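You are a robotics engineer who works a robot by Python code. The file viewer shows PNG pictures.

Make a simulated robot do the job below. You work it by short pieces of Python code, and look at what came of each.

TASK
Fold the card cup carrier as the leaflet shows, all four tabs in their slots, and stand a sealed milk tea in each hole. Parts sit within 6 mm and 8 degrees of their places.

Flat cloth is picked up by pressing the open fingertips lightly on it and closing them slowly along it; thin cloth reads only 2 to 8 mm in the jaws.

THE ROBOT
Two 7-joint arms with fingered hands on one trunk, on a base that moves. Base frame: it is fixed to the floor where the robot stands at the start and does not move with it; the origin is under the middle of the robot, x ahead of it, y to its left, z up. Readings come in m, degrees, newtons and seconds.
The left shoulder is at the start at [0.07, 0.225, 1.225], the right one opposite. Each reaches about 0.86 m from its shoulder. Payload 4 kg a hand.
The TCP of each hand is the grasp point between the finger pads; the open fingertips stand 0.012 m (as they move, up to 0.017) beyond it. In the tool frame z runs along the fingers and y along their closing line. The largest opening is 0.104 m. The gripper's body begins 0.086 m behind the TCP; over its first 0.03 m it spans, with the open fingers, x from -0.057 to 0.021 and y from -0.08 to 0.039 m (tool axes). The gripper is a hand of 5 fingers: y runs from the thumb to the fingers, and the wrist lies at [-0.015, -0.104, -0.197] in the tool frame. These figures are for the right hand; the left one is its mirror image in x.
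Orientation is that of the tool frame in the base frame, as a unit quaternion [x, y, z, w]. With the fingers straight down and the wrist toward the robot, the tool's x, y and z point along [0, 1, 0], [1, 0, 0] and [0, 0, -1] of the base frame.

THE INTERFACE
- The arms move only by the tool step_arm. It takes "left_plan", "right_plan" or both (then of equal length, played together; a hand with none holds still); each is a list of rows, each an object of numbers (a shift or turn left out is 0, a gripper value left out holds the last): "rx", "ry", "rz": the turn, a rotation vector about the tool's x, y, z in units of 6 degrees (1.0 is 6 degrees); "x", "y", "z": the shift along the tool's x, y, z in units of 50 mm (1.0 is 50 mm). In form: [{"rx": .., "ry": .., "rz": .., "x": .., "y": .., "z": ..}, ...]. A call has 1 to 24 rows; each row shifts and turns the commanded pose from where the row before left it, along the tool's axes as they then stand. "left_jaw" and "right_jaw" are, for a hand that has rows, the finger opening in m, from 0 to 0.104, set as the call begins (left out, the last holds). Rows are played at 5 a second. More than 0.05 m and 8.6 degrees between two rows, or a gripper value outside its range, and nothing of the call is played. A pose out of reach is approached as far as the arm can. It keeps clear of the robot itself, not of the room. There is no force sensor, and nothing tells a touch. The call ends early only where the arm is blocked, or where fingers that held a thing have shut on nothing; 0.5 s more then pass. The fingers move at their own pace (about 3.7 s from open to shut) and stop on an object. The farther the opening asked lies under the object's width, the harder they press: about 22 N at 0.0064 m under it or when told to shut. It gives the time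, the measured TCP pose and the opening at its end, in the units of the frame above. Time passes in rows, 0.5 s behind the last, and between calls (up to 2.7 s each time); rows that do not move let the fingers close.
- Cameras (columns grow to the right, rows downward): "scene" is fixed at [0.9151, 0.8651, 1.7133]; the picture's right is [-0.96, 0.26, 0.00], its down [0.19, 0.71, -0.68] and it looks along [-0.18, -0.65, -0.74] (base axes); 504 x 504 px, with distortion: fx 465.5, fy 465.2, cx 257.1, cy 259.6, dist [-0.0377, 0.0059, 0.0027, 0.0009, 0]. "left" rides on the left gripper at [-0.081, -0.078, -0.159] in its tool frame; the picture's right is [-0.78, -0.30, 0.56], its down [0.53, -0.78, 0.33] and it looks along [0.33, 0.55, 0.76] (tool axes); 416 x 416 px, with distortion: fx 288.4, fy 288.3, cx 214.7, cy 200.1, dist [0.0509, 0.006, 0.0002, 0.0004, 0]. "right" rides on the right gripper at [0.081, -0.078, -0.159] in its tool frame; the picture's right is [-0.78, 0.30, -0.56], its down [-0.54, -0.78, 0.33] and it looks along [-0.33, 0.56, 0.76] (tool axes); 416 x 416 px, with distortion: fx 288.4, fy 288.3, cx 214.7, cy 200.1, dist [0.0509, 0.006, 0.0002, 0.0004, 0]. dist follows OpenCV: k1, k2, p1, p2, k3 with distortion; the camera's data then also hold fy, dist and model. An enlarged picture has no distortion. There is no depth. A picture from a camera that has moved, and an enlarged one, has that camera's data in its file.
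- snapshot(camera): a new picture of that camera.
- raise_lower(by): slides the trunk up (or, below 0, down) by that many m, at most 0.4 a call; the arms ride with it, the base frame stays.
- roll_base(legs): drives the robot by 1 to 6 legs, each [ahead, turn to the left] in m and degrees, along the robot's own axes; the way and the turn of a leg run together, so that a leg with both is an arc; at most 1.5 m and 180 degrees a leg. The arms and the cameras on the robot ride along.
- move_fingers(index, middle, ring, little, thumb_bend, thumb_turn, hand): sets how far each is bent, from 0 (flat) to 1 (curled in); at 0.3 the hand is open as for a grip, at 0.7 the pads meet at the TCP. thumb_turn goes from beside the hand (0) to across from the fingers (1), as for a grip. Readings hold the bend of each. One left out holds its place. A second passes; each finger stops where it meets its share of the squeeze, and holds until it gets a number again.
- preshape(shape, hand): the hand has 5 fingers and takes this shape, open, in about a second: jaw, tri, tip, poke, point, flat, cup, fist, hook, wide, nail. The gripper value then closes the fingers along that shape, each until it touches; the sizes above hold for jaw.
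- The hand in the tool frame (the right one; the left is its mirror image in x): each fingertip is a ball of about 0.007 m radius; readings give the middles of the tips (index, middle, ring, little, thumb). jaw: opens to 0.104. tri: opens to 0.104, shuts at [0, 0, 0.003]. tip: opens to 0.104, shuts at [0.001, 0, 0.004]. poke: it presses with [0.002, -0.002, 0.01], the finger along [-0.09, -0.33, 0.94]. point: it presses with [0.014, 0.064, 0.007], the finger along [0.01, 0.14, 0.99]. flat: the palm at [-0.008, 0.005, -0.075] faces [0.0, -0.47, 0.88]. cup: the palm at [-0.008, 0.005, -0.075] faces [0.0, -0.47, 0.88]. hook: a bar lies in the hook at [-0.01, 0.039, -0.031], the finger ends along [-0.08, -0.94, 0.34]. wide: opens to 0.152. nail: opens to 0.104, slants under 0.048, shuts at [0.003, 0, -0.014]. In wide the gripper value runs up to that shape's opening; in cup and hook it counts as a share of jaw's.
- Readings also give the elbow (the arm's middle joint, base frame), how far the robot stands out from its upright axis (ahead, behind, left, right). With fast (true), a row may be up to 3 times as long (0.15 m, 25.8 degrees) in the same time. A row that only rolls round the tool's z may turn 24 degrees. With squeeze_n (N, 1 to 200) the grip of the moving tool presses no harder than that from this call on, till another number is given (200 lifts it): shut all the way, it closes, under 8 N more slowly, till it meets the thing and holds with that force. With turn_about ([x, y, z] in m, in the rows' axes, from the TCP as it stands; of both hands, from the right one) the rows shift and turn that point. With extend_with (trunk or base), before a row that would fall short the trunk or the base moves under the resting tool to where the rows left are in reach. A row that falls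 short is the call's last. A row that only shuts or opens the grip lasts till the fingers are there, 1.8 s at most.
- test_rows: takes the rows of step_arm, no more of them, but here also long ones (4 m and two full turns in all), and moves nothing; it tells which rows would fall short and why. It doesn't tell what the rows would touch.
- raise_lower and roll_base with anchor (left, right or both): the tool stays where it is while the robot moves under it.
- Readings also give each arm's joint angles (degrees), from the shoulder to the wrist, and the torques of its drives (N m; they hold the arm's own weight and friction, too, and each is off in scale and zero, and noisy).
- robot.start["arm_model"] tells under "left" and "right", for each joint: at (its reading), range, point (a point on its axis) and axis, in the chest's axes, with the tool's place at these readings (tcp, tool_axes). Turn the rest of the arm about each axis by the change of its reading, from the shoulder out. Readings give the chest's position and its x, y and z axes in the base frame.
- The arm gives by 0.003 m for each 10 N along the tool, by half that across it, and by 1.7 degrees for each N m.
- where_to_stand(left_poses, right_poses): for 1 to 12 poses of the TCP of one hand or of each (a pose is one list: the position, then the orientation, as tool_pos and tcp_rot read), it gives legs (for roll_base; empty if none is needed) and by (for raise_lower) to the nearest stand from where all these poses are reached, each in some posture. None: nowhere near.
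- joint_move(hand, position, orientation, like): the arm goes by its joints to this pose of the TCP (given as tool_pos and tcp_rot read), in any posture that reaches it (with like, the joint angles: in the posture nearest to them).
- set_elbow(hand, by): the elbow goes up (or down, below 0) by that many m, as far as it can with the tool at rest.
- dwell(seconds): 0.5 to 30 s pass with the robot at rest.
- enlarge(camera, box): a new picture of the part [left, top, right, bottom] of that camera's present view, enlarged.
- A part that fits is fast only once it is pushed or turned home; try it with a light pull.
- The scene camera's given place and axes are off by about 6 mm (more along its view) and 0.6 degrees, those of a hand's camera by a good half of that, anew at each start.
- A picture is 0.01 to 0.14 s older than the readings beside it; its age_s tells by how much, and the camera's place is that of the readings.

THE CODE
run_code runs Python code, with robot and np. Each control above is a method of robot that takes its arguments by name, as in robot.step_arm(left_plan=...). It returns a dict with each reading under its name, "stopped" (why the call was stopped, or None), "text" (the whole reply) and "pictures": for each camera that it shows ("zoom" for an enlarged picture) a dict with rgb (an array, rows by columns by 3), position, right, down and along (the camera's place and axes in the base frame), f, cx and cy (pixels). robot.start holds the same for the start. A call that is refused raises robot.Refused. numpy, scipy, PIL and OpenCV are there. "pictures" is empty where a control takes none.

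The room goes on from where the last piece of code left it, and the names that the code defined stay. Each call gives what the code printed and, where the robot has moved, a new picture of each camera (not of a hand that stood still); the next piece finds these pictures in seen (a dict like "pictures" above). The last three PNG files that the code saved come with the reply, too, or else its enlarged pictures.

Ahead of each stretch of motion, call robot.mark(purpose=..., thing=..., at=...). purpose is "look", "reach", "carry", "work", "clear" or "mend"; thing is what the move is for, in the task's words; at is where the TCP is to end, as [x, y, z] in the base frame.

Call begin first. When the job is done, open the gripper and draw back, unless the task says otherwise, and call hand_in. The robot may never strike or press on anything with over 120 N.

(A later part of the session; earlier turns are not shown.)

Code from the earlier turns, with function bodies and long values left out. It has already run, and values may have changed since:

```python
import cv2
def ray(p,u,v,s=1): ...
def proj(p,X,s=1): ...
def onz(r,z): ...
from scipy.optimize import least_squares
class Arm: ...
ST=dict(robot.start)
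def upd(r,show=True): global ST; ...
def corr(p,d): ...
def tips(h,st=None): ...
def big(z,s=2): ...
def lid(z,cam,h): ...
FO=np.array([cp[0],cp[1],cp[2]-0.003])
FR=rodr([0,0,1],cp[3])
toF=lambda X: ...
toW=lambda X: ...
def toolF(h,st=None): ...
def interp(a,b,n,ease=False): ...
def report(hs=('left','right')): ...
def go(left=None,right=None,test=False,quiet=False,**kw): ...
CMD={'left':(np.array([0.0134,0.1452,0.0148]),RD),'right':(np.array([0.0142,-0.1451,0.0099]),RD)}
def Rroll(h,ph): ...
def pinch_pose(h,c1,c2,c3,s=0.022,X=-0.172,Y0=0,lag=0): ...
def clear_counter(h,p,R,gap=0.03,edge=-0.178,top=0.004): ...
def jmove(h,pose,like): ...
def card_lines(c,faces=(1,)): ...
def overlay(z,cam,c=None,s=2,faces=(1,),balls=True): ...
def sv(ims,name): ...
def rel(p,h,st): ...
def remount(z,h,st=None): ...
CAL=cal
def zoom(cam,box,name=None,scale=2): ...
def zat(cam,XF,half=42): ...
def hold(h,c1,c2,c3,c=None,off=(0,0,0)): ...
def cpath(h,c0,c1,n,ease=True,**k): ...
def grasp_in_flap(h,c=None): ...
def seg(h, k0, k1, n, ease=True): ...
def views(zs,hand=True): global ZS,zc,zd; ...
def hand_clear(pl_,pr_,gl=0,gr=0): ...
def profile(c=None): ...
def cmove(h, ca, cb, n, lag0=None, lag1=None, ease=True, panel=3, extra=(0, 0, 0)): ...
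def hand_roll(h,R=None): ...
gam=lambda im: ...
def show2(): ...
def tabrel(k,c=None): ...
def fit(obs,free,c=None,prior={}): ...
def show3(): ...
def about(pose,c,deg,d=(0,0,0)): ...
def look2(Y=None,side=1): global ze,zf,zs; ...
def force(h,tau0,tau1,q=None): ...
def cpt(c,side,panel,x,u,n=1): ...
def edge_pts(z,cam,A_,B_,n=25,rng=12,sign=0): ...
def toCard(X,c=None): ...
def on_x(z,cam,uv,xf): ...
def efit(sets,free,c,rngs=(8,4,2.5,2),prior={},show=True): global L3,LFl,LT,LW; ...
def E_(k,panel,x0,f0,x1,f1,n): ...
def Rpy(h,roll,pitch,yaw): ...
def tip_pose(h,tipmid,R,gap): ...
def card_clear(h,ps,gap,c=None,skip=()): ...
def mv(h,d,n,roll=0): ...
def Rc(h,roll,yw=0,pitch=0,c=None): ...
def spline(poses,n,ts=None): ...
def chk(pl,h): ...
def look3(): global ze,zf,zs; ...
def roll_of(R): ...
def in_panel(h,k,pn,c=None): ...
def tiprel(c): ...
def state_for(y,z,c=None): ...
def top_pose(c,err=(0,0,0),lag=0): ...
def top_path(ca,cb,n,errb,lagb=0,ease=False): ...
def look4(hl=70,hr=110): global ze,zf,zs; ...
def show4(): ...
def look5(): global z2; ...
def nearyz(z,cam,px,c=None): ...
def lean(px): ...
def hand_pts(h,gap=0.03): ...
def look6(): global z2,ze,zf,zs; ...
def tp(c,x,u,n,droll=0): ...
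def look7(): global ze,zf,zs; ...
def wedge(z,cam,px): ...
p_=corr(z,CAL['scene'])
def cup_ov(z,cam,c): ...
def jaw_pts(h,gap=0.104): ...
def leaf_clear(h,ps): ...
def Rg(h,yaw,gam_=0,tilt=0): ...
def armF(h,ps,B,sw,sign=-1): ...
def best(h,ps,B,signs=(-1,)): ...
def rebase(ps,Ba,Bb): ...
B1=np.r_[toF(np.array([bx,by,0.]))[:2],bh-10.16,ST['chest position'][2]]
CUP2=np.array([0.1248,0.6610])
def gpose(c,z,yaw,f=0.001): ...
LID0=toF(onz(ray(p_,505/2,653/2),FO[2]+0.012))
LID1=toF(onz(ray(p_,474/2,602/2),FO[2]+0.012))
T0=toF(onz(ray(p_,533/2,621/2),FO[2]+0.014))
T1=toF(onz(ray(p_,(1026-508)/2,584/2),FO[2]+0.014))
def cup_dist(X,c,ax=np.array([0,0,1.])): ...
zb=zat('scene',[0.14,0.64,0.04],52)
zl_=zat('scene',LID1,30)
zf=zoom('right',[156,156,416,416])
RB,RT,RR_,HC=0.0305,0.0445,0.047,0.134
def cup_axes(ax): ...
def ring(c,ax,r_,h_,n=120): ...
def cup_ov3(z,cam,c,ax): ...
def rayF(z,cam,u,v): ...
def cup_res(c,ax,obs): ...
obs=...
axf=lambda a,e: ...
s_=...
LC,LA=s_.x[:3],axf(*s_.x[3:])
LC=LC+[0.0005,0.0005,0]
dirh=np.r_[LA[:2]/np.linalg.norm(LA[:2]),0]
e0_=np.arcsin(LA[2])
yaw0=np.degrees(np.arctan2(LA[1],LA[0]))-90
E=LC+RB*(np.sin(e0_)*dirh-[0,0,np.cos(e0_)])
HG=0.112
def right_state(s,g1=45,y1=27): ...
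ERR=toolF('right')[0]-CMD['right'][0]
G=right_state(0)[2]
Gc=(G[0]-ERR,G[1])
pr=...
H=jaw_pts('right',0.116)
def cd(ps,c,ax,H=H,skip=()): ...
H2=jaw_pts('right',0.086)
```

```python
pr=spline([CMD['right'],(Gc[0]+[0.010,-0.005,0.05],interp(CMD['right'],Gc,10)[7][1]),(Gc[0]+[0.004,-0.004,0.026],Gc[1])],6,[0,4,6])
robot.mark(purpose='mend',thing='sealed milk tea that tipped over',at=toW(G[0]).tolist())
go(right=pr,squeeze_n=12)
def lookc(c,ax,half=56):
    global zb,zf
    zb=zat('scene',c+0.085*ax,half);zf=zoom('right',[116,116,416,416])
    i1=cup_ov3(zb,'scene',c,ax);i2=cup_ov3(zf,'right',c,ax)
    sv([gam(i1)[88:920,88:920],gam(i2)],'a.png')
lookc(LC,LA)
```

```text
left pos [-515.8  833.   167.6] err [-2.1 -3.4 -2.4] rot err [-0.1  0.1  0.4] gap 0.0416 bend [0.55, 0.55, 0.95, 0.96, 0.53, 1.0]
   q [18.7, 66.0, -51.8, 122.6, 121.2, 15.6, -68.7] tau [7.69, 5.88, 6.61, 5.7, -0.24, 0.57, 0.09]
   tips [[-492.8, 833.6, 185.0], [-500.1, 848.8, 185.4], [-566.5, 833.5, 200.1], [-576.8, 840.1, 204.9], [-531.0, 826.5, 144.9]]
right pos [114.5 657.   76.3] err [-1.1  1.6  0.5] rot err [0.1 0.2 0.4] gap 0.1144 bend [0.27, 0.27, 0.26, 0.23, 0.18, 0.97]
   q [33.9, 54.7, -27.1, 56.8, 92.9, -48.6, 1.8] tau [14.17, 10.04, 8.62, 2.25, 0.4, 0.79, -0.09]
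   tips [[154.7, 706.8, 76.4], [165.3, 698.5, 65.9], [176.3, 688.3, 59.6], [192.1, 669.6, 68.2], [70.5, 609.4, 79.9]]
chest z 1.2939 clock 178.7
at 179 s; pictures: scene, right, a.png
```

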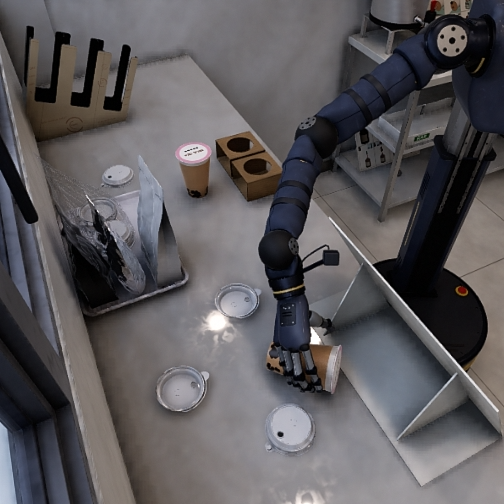

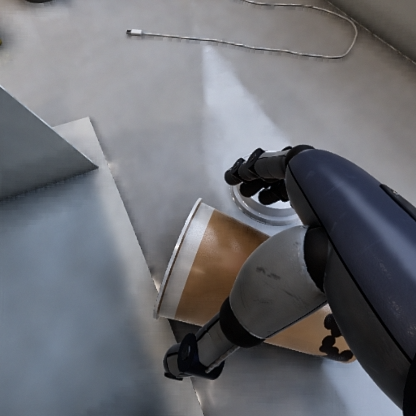

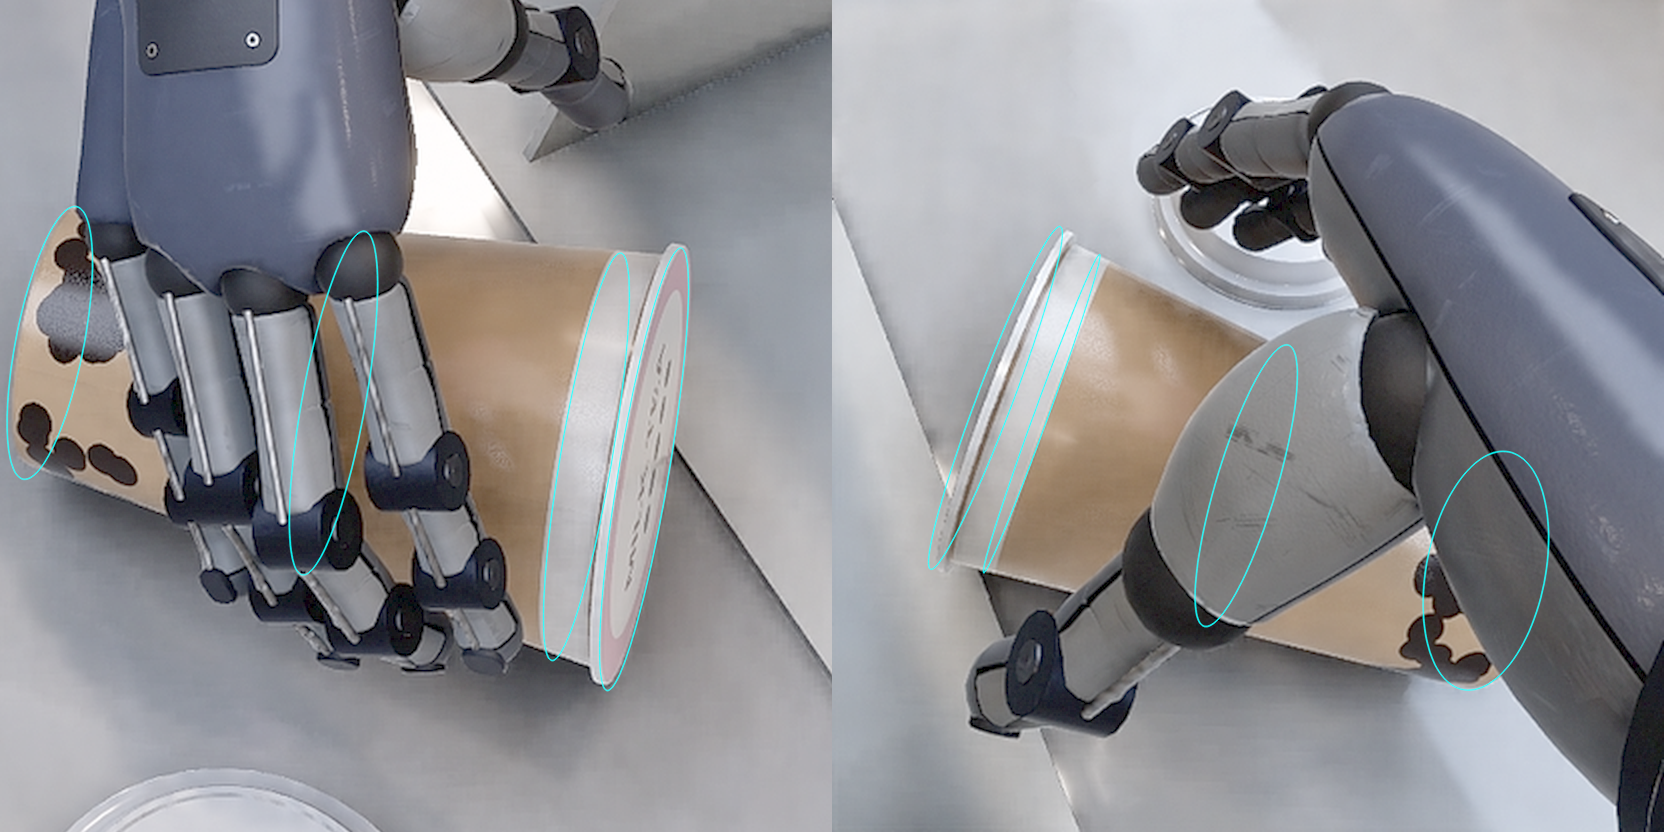

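```python
ERR=np.array([-0.0022,0.0028,0.0003]);Gc=(G[0]-ERR,G[1])
go(right=interp(CMD['right'],Gc,4,True),quiet=True)
def in_cup(c,ax):
    T=toF(tips('right'))-c;h=T@ax;y=toolF('right')[1][:,1];y=y-ax*(y@ax);y/=np.linalg.norm(y);f=np.cross(ax,y)
    print('tips (h,lat,fwd,gap to wall)',(np.c_[h,T@y,T@f,np.hypot(T@y,T@f)-0.007-RB-(RT-RB)*h/0.131]*1000).round(1).tolist())
report(('right',));in_cup(LC,LA);lookc(LC,LA)
```

```text
right pos [112.2 661.3  49.5] err [-0.1  1.8  0.8] rot err [0.1 0.2 0.4] gap 0.1144 bend [0.27, 0.27, 0.26, 0.23, 0.18, 0.97]
   q [34.1, 52.1, -28.6, 52.7, 94.5, -46.4, -2.2] tau [14.26, 9.63, 7.76, 2.56, 0.4, 0.68, -0.09]
   tips [[152.4, 711.2, 49.6], [163.1, 702.8, 39.1], [174.0, 692.7, 32.8], [189.9, 673.9, 41.4], [68.2, 613.7, 53.1]]
chest z 1.2952 clock 180.0
tips (h,lat,fwd,gap to wall) [[114.5, 64.5, -6.8, 15.1], [99.8, 66.2, 1.7, 18.1], [84.1, 66.6, 5.8, 20.4], [61.1, 63.3, -6.0, 19.6], [109.1, -64.2, -4.3, 15.2]]
at 180 s; pictures: scene, right, a.png
```

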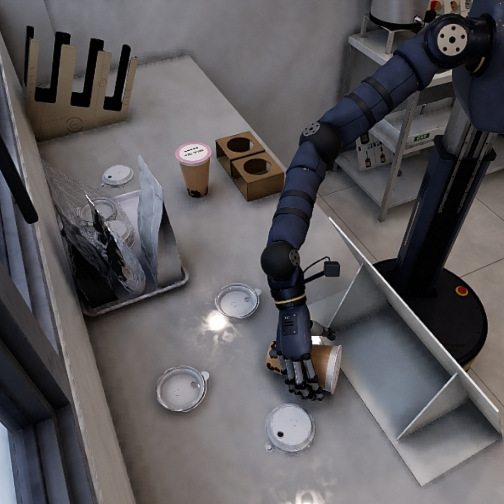

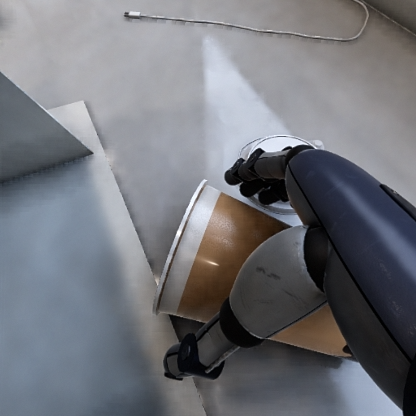

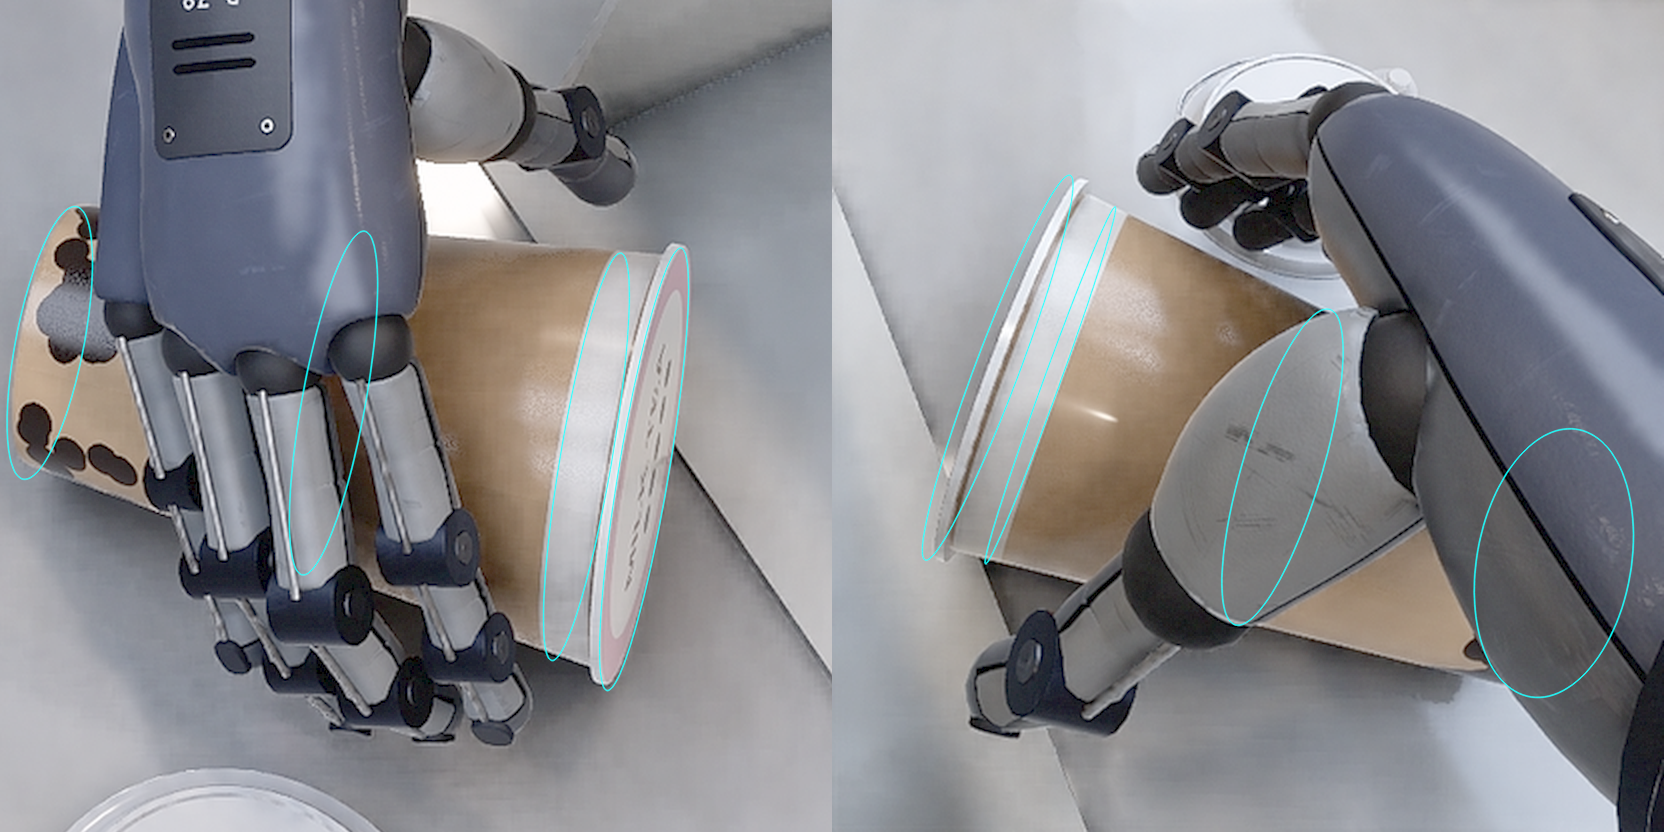

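```python
r=upd(robot.move_fingers(index=0.46,middle=0.48,thumb_bend=0.46,thumb_turn=1.0,hand='right'),False);print(r['stopped'])
report(('right',));in_cup(LC,LA);print(ST['right_fingertips']);lookc(LC,LA)
```

```text
None
right pos [111.8 661.7  49.7] err [-0.5  2.2  1. ] rot err [-0.   0.2  0.3] gap 0.079 bend [0.41, 0.42, 0.26, 0.23, 0.42, 0.99]
   q [34.1, 52.2, -28.7, 53.1, 94.3, -46.2, -1.7] tau [14.66, 9.82, 8.0, 2.8, 0.66, 0.66, -0.09]
   tips [[136.6, 699.7, 46.6], [146.7, 687.5, 38.0], [173.6, 692.9, 32.8], [189.4, 674.2, 41.5], [78.8, 625.9, 48.1]]
chest z 1.2951 clock 181.9
tips (h,lat,fwd,gap to wall) [[117.7, 45.5, -2.4, -4.5], [100.9, 44.0, 4.0, -4.1], [84.6, 66.5, 5.7, 20.2], [61.6, 63.2, -6.2, 19.4], [109.2, -47.8, 0.0, -1.3]]
[[0.0062, 0.0448, 0.0049], [-0.0118, 0.0433, 0.0033], [-0.0271, 0.0659, -0.0024], [-0.0425, 0.0626, -0.0231], [-0.0027, -0.0485, 0.0033]]
at 182 s; pictures: scene, right, a.png
```

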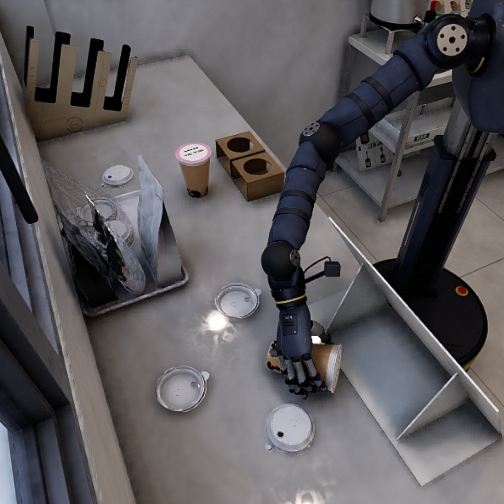

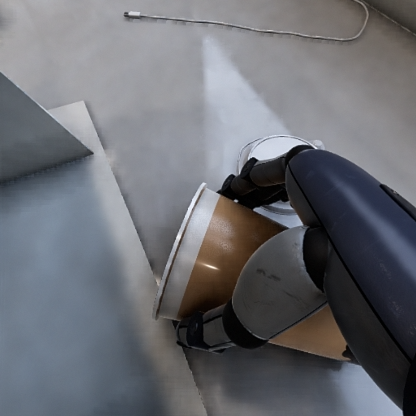

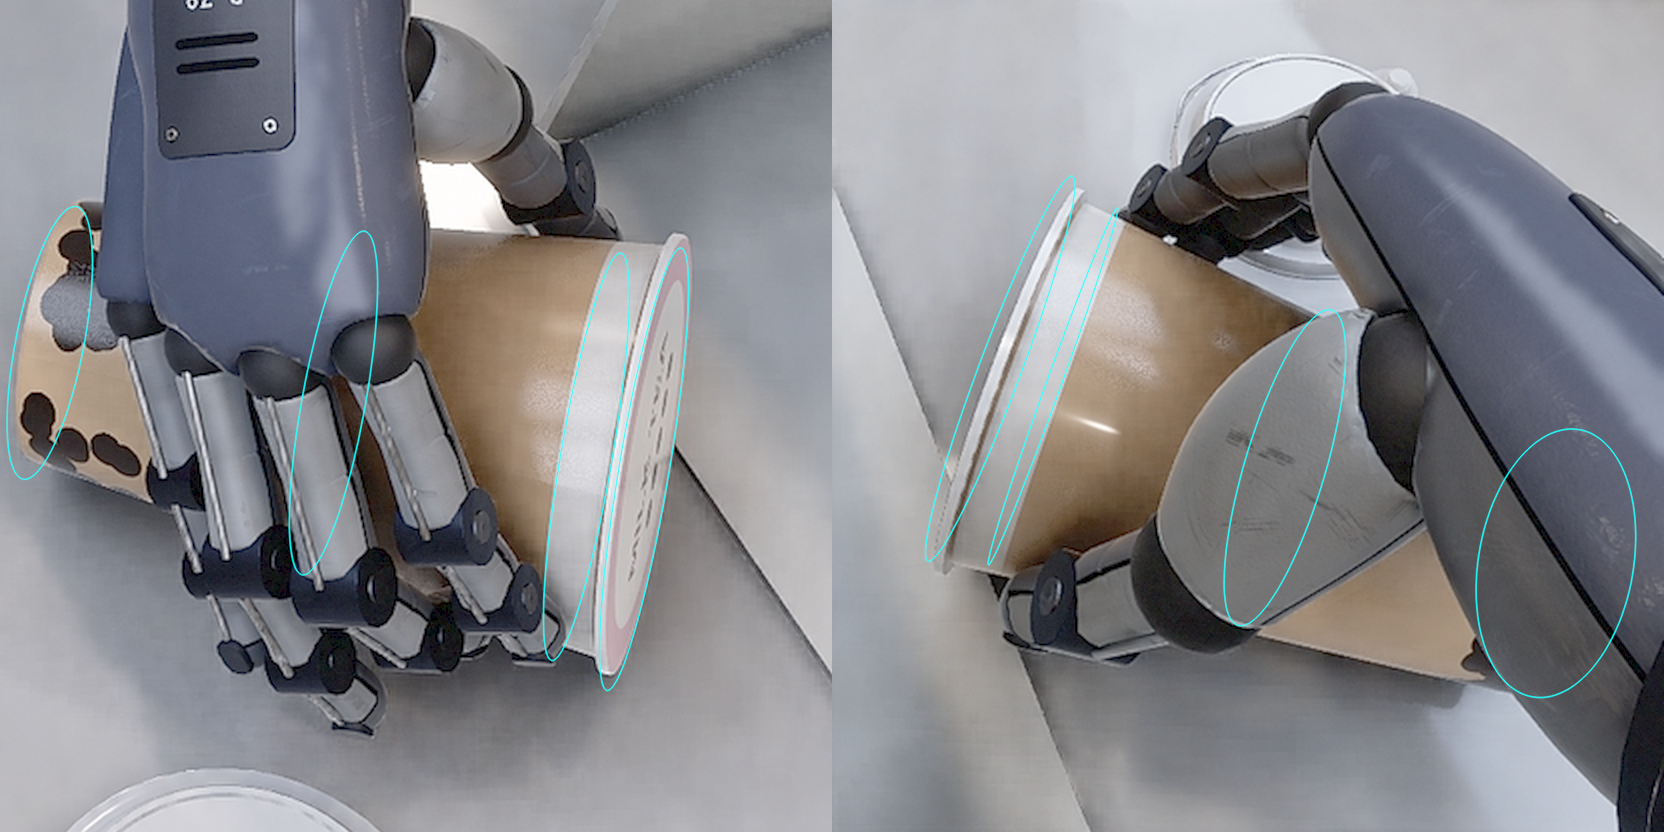

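```python
def rpath(s0,s1,n):
    out=[]
    for i in range(1,n+1):
        s=s0+(s1-s0)*i/n;b=right_state(s)[2];out.append((b[0]-ERR-[0,0,0.001*s],b[1]))
    return out
robot.mark(purpose='mend',thing='sealed milk tea that tipped over (stand it up)',at=toW(right_state(1)[2][0]).tolist())
go(right=rpath(0,0.3,5),quiet=True);report(('right',));c,ax,_=right_state(0.3);in_cup(c,ax);lookc(c,ax,62)
```

```text
right pos [136.5 645.9  88.3] err [-2.5  1.  -0.2] rot err [0.1 0.4 0.4] gap 0.079 bend [0.41, 0.42, 0.26, 0.23, 0.42, 1.0]
   q [31.8, 56.8, -25.3, 56.6, 96.2, -45.4, 4.3] tau [15.9, 11.2, 10.44, 2.39, 0.85, 0.91, -0.09]
   tips [[165.0, 681.3, 86.4], [173.6, 668.6, 76.7], [200.7, 671.6, 71.0], [214.8, 650.9, 78.1], [101.2, 612.3, 86.3]]
chest z 1.2951 clock 183.3
tips (h,lat,fwd,gap to wall) [[117.2, 43.5, 1.4, -6.5], [99.2, 41.7, 1.4, -6.4], [83.1, 64.1, -3.0, 17.8], [66.0, 60.5, -22.2, 19.9], [108.1, -50.1, -0.8, 1.0]]
at 183 s; pictures: scene, right, a.png
```

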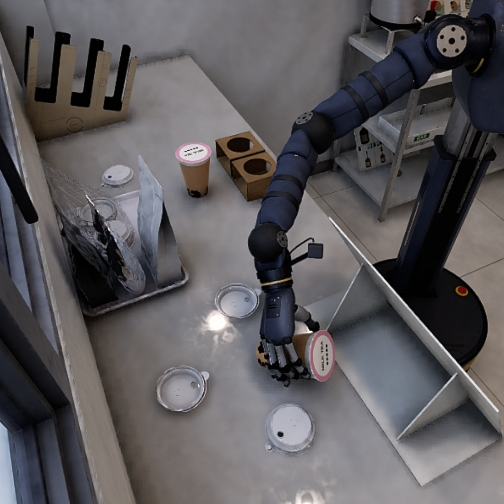

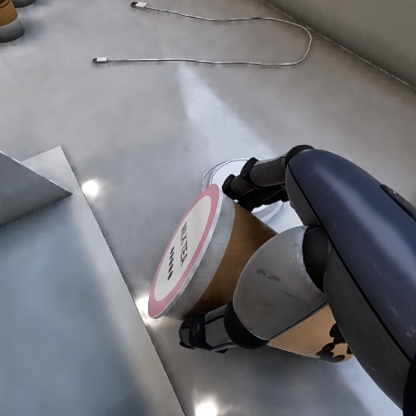

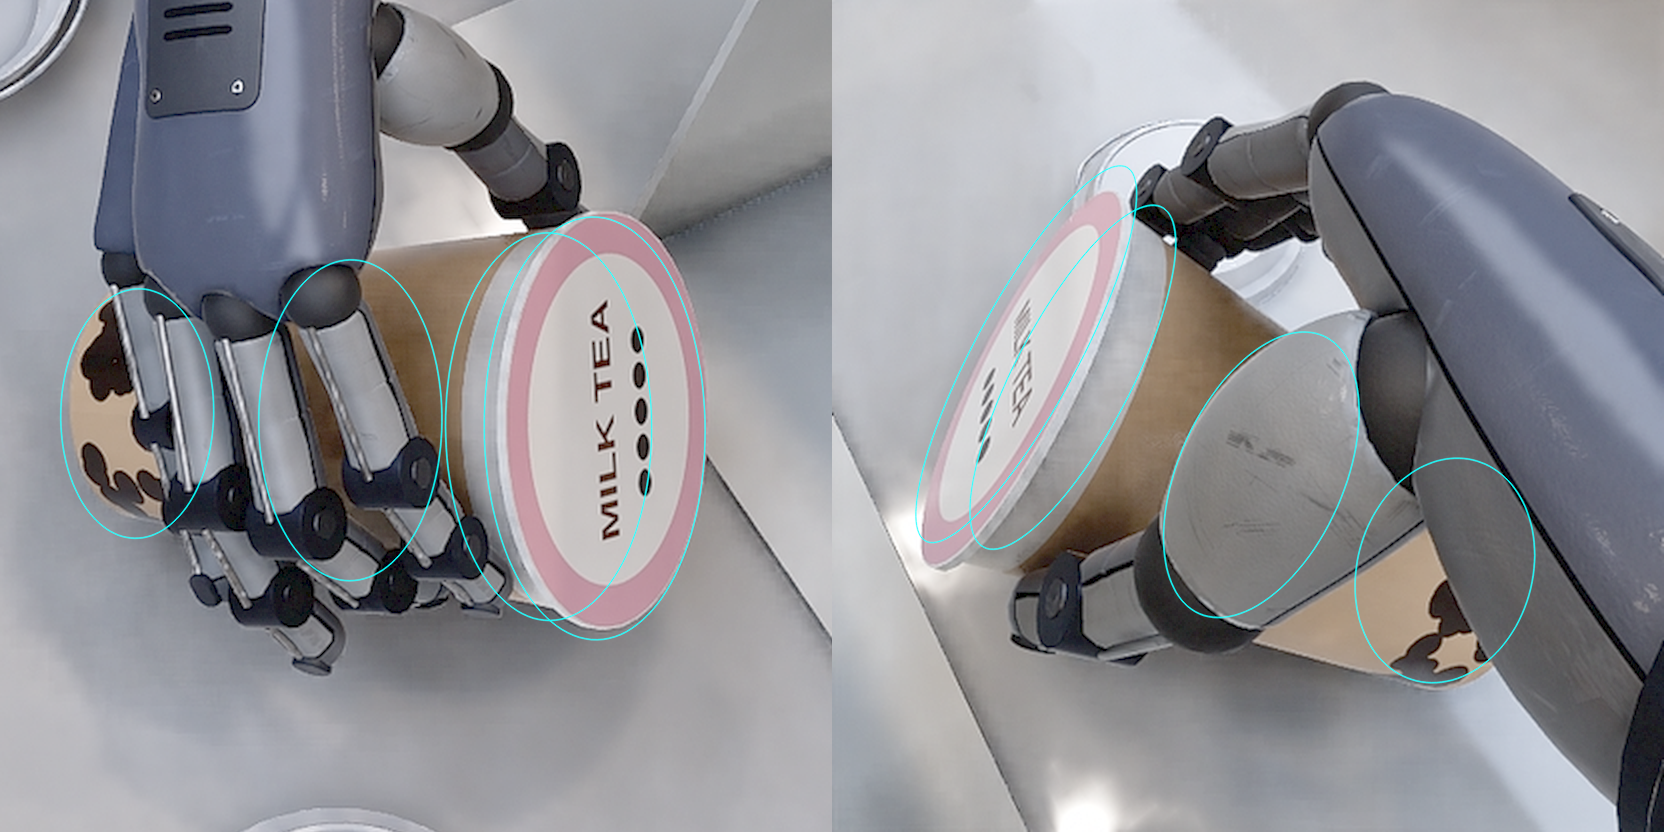

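```python
def pink_pts(z):
    im=cv2.GaussianBlur(np.asarray(z['rgb']).astype(np.float32),(0,0),0.8)+4;s=im.sum(2)/3
    m=(((im[...,0]-im[...,1])/s>0.11)&((im[...,2]-im[...,1])/s>0.05)&(s>25)).astype(np.uint8)
    m=cv2.morphologyEx(m,cv2.MORPH_OPEN,np.ones((3,3),np.uint8));cs,_=cv2.findContours(m,cv2.RETR_LIST,cv2.CHAIN_APPROX_NONE)
    cs=[c[:,0] for c in cs if len(c)>80];return np.vstack(cs)[::6] if cs else np.zeros((0,2))
def cup_fit(views,c,ax,prior=0.15):
    Rs=[]
    for z,cam in views:
        P=pink_pts(z)
        if len(P): L=[rayF(z,cam,2*u,2*v) for u,v in P];Rs.append((L[0][0],np.array([l[1] for l in L])))
    e1,e2=cup_axes(ax)
    def un(x): a=ax+x[3]*e1+x[4]*e2;return x[:3],a/np.linalg.norm(a)
    def f(x):
        t,a=un(x);r=[]
        for O,D in Rs:
            X=O+D*((t-O)@a/(D@a))[:,None]-t;q=np.linalg.norm(X,axis=1);r+=list(np.where(q>0.0418,q-0.0463,q-0.0371)*1000)
        return np.r_[r,x[3:]/prior*3]
    x=np.r_[c+HC*ax,0,0]
    for fs in(4,1.5,0.6): s=least_squares(f,x,x_scale=[.001]*3+[.01]*2,loss='cauchy',f_scale=fs);x=s.x
    t,a=un(x);print('top',(t*1000).round(1),'bottom',((t-HC*a)*1000).round(1),'elev %.1f az %.1f'%(np.degrees(np.arcsin(a[2])),np.degrees(np.arctan2(a[1],a[0]))),'med res',np.median(np.abs(s.fun)).round(2),[len(r[1]) for r in Rs]);return t-HC*a,a
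c,ax=cup_fit([(zb,'scene'),(zf,'right')],c+[-0.002,-0.002,-0.002],ax);in_cup(c,ax)
go(right=rpath(0.3,0.68,6),quiet=True);report(('right',));c,ax,_=right_state(0.68);lookc(c,ax,62)
c,ax=cup_fit([(zb,'scene'),(zf,'right')],c+[-0.002,-0.002,-0.002],ax);in_cup(c,ax);sv([gam(cup_ov3(zb,'scene',c,ax))[88:920,88:920],gam(cup_ov3(zf,'right',c,ax))],'a.png')
```

```text
top [118.2 659.2  92.5] bottom [193.9 573.   23.1] elev 31.2 az 131.3 med res 0.79 [139, 117]
tips (h,lat,fwd,gap to wall) [[118.7, 49.6, -3.8, -0.4], [100.6, 47.7, -3.3, -0.4], [84.3, 69.9, -7.2, 23.8], [66.7, 66.2, -26.1, 26.5], [110.3, -44.0, -5.7, -4.9]]
right pos [176.3 606.2 117.8] err [-1.2  2.1  1.9] rot err [-0.   0.3  0.6] gap 0.079 bend [0.41, 0.42, 0.26, 0.23, 0.42, 1.0]
   q [25.6, 61.8, -18.8, 57.7, 101.8, -43.0, 6.2] tau [13.31, 12.64, 9.1, 1.82, 0.43, 0.67, -0.12]
   tips [[209.1, 637.6, 117.3], [215.1, 625.7, 106.1], [242.9, 624.5, 100.2], [254.3, 601.7, 105.5], [136.9, 577.5, 114.7]]
chest z 1.2952 clock 185.1
top [161.7 619.  130.7] bottom [199.6 560.9  16.1] elev 58.8 az 123.1 med res 0.67 [163, 142]
tips (h,lat,fwd,gap to wall) [[117.2, 49.9, -2.9, -0.1], [100.7, 48.3, -8.4, 0.7], [87.3, 70.6, -19.7, 26.5], [78.7, 67.2, -44.0, 34.4], [109.4, -43.6, -8.9, -4.7]]
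at 185 s; pictures: scene, right, a.png
```

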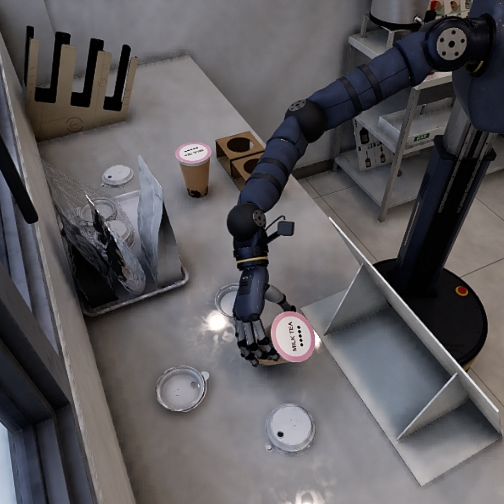

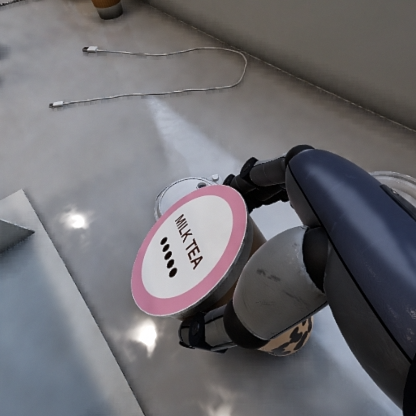

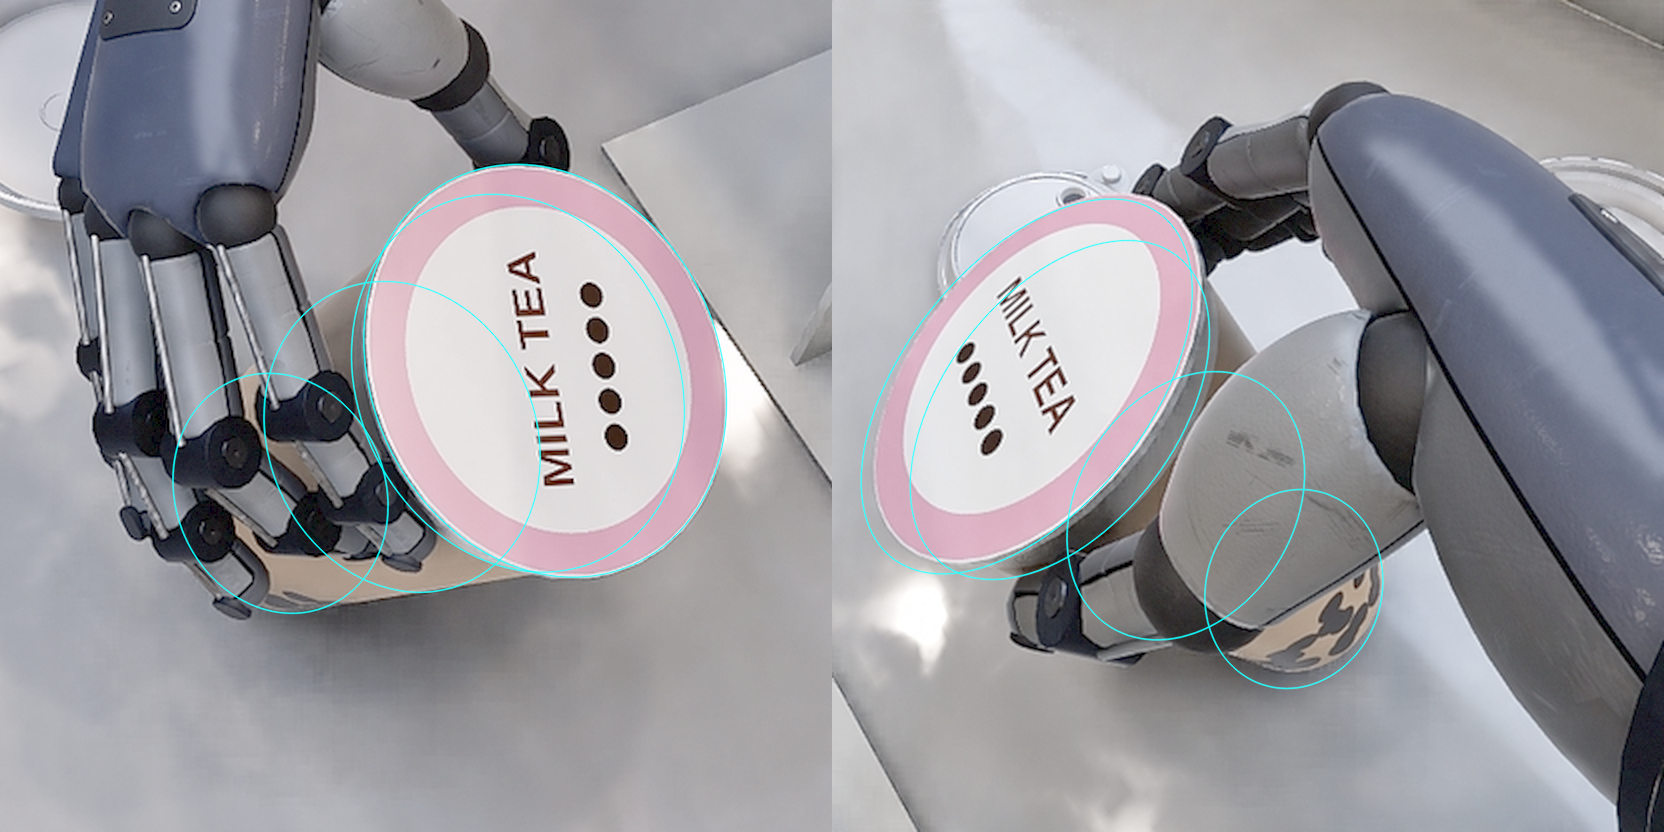

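```python
pr=rpath(0.68,1.0,7);pr=[(b[0]+np.array([0.003,-0.009,-0.0005])*(i+1)/7,b[1]) for i,b in enumerate(pr)]
go(right=pr,quiet=True);report(('right',));c,ax=np.array([0.199,0.5556,0]),np.array([0,0,1.]);lookc(c,ax,62)
c,ax=cup_fit([(zb,'scene'),(zf,'right')],c,ax);in_cup(c,ax);sv([gam(cup_ov3(zb,'scene',c,ax))[88:920,88:920],gam(cup_ov3(zf,'right',c,ax))],'a.png')
```

```text
right pos [207.6 551.3 114.5] err [1.2 2.1 1.4] rot err [-0.1  0.4  0.3] gap 0.0775 bend [0.41, 0.44, 0.26, 0.23, 0.42, 0.99]
   q [15.3, 64.9, -11.7, 55.8, 112.1, -39.5, 1.3] tau [11.54, 13.88, 9.34, 1.96, 0.56, 0.76, -0.06]
   tips [[243.1, 578.1, 115.4], [245.3, 564.7, 103.5], [275.6, 562.9, 96.5], [284.4, 538.7, 100.3], [164.4, 529.2, 111.7]]
chest z 1.2955 clock 186.9
top [197.5 560.6 136.9] bottom [204.5 553.3   3.3] elev 85.7 az 134.2 med res 0.86 [159, 199]
tips (h,lat,fwd,gap to wall) [[111.1, 48.0, -3.8, -1.2], [98.4, 43.7, -15.8, -1.6], [89.8, 69.5, -30.7, 28.9], [91.7, 66.3, -56.5, 39.8], [108.9, -44.4, -10.9, -3.5]]
at 187 s; pictures: scene, right, a.png
```

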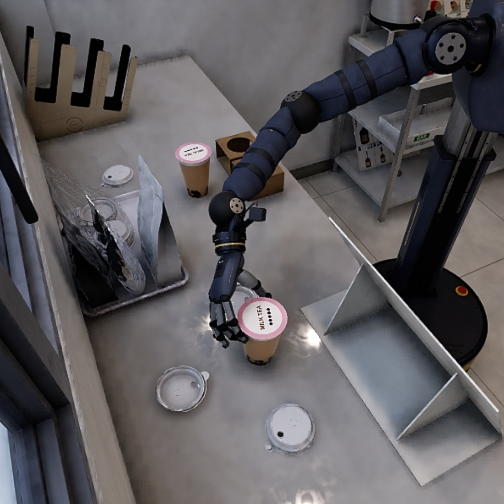

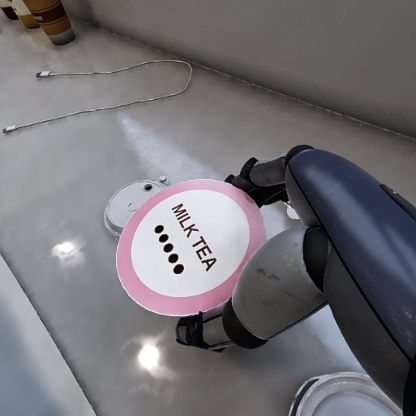

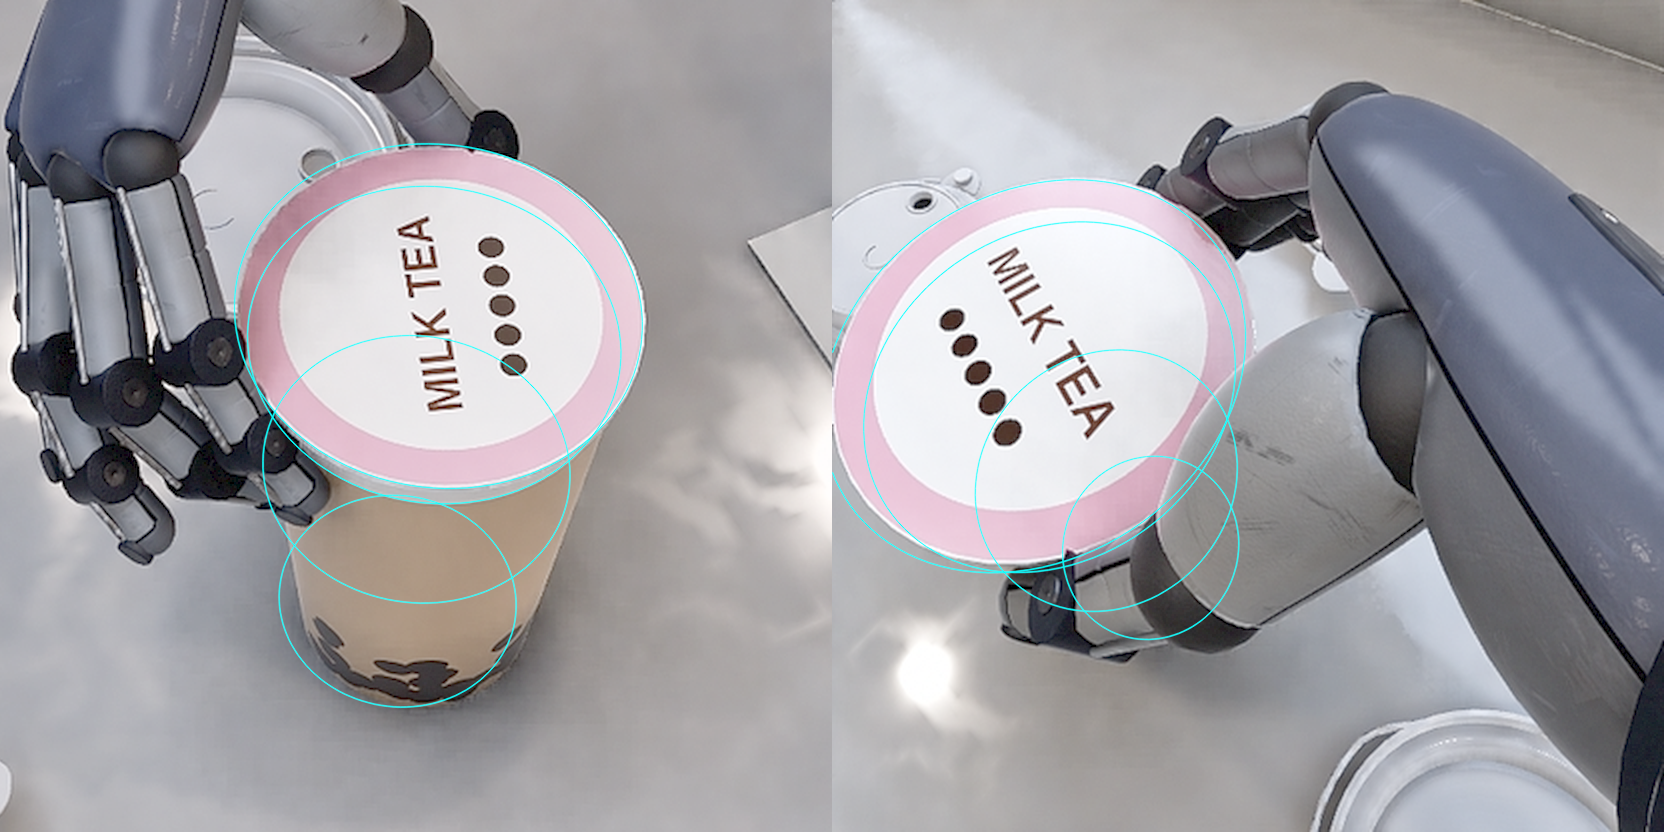

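```python
r=upd(robot.move_fingers(index=0.33,middle=0.34,thumb_bend=0.33,hand='right'),False);print(r['stopped'])
c,ax=np.array([0.199,0.559,0.0005]),np.array([0,0,1.]);lookc(c,ax,62);zf=zoom('right',[80,120,330,370])
cup_fit([(zb,'scene')],c,ax,0.002);cup_fit([(zb,'scene'),(zf,'right')],c,ax,0.002)
c,ax=cup_fit([(zf,'right')],c,ax,0.002);print(toF(np.r_[lid(zf,'right',0.994)[0],0.86]),toF(np.r_[lid(zb,'scene',0.994)[0],0.86]))
report(('right',));in_cup(c,ax);sv([gam(cup_ov3(zb,'scene',c,ax))[88:920,88:920],gam(cup_ov3(zf,'right',c,ax))],'a.png')
```

```text
None
top [200.  560.8 137.6] bottom [200.  560.8   3.6] elev 90.0 az 152.2 med res 0.2 [164]
top [199.5 558.9 134.7] bottom [199.5 558.9   0.7] elev 90.0 az 105.3 med res 0.36 [164, 214]
top [200.  558.9 134.3] bottom [200.  558.9   0.3] elev 90.0 az -167.3 med res 0.33 [214]
[0.1993 0.56   0.0005] [0.1983 0.5594 0.0005]
right pos [207.2 552.1 113.7] err [0.8 2.9 0.6] rot err [-0.1  0.3  0.1] gap 0.0997 bend [0.36, 0.34, 0.26, 0.23, 0.26, 0.98]
   q [15.3, 65.0, -11.8, 55.9, 112.0, -39.4, 1.5] tau [11.08, 13.67, 8.75, 1.65, 0.54, 0.5, -0.14]
   tips [[248.7, 582.0, 114.4], [257.4, 571.6, 103.2], [275.3, 563.5, 95.9], [284.0, 539.3, 99.6], [152.0, 522.4, 112.6]]
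chest z 1.2955 clock 188.2
tips (h,lat,fwd,gap to wall) [[114.1, 53.9, -1.7, 4.3], [102.8, 56.9, -14.9, 10.3], [95.6, 69.1, -30.3, 27.8], [99.3, 65.8, -55.8, 38.2], [112.3, -59.4, -10.7, 10.9]]
at 189 s; pictures: scene, right, a.png
```

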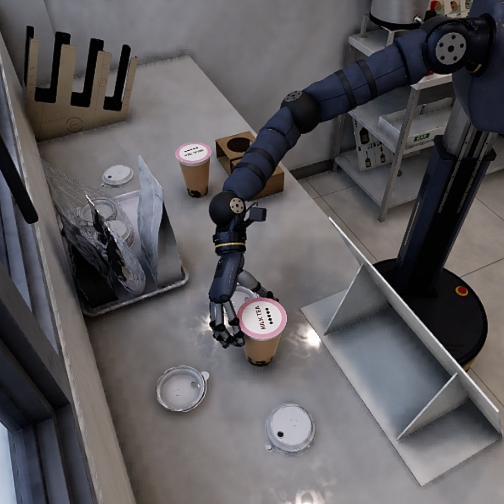

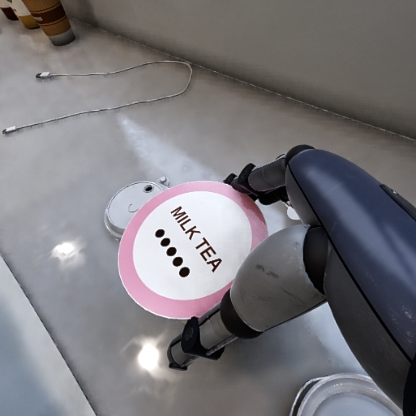

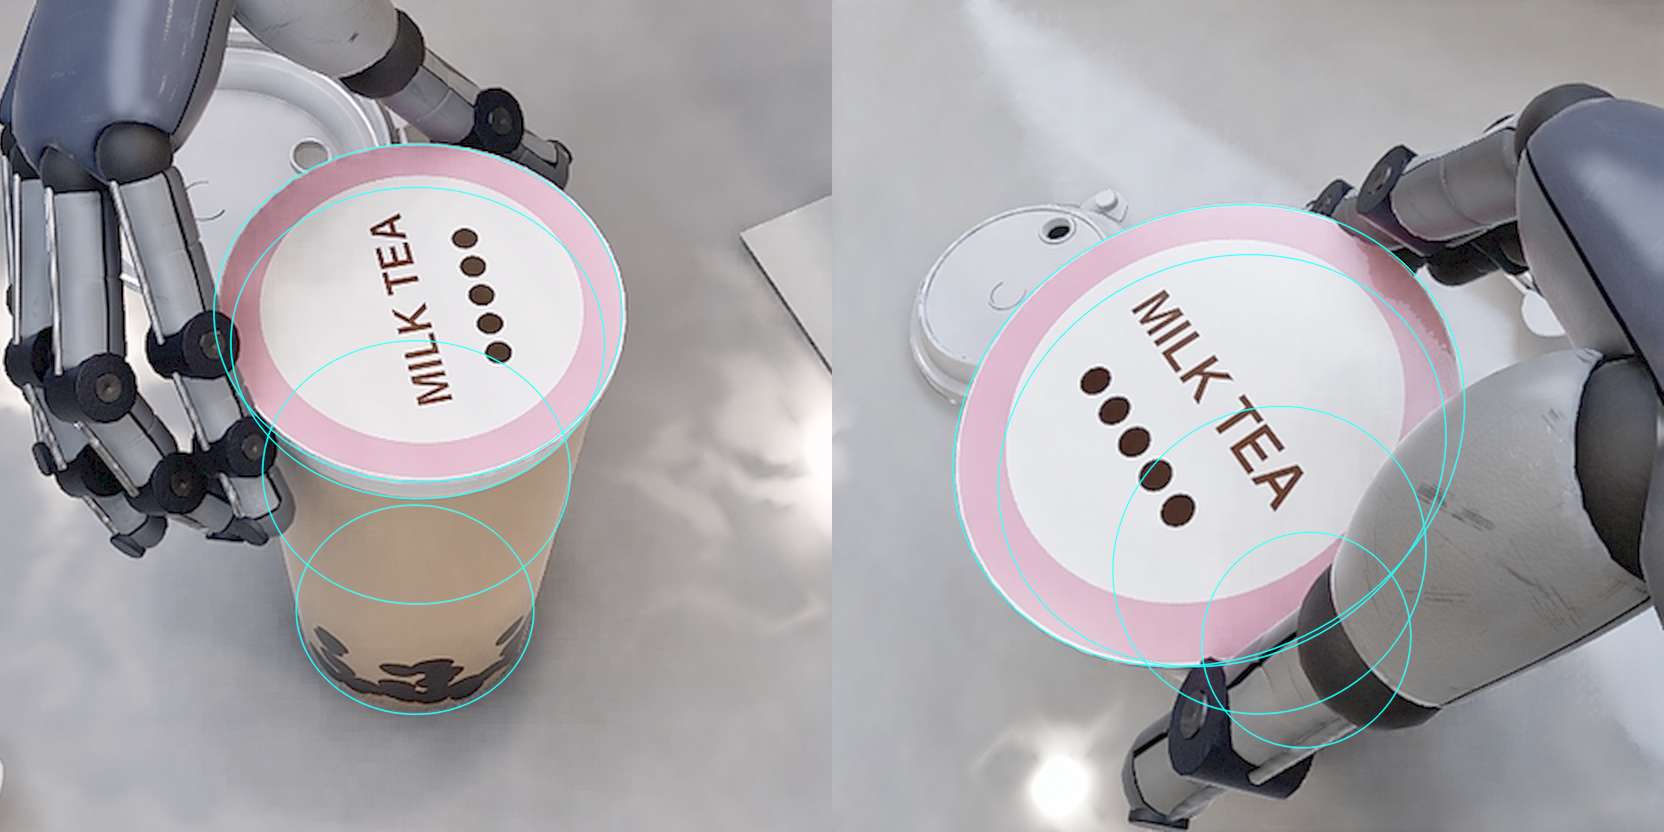

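```python
C2=np.array([0.1995,0.559,0.0005]);UP=np.array([0,0,1.])
lookc(C2,UP)
report(('right',));in_cup(C2,UP)
s=robot.snapshot(camera='scene')['pictures']['scene']
from PIL import Image
Image.fromarray(s['rgb']).resize((1008,1008),Image.BICUBIC).save('s.png')
print(H.shape)
```

```text
right pos [207.2 552.1 113.7] err [0.8 2.9 0.6] rot err [-0.1  0.3  0.1] gap 0.0997 bend [0.36, 0.34, 0.26, 0.23, 0.26, 0.98]
   q [15.3, 65.0, -11.8, 55.9, 112.0, -39.4, 1.5] tau [11.08, 13.67, 8.75, 1.65, 0.54, 0.5, -0.14]
   tips [[248.7, 582.0, 114.4], [257.4, 571.6, 103.2], [275.3, 563.5, 95.9], [284.0, 539.3, 99.6], [152.0, 522.4, 112.6]]
chest z 1.2955 clock 188.2
tips (h,lat,fwd,gap to wall) [[113.9, 54.3, -1.9, 4.7], [102.7, 57.2, -15.1, 10.7], [95.4, 69.5, -30.5, 28.2], [99.1, 66.2, -56.1, 38.7], [112.1, -59.0, -11.0, 10.5]]
(24, 4)
at 189 s; pictures: a.png, s.png
```

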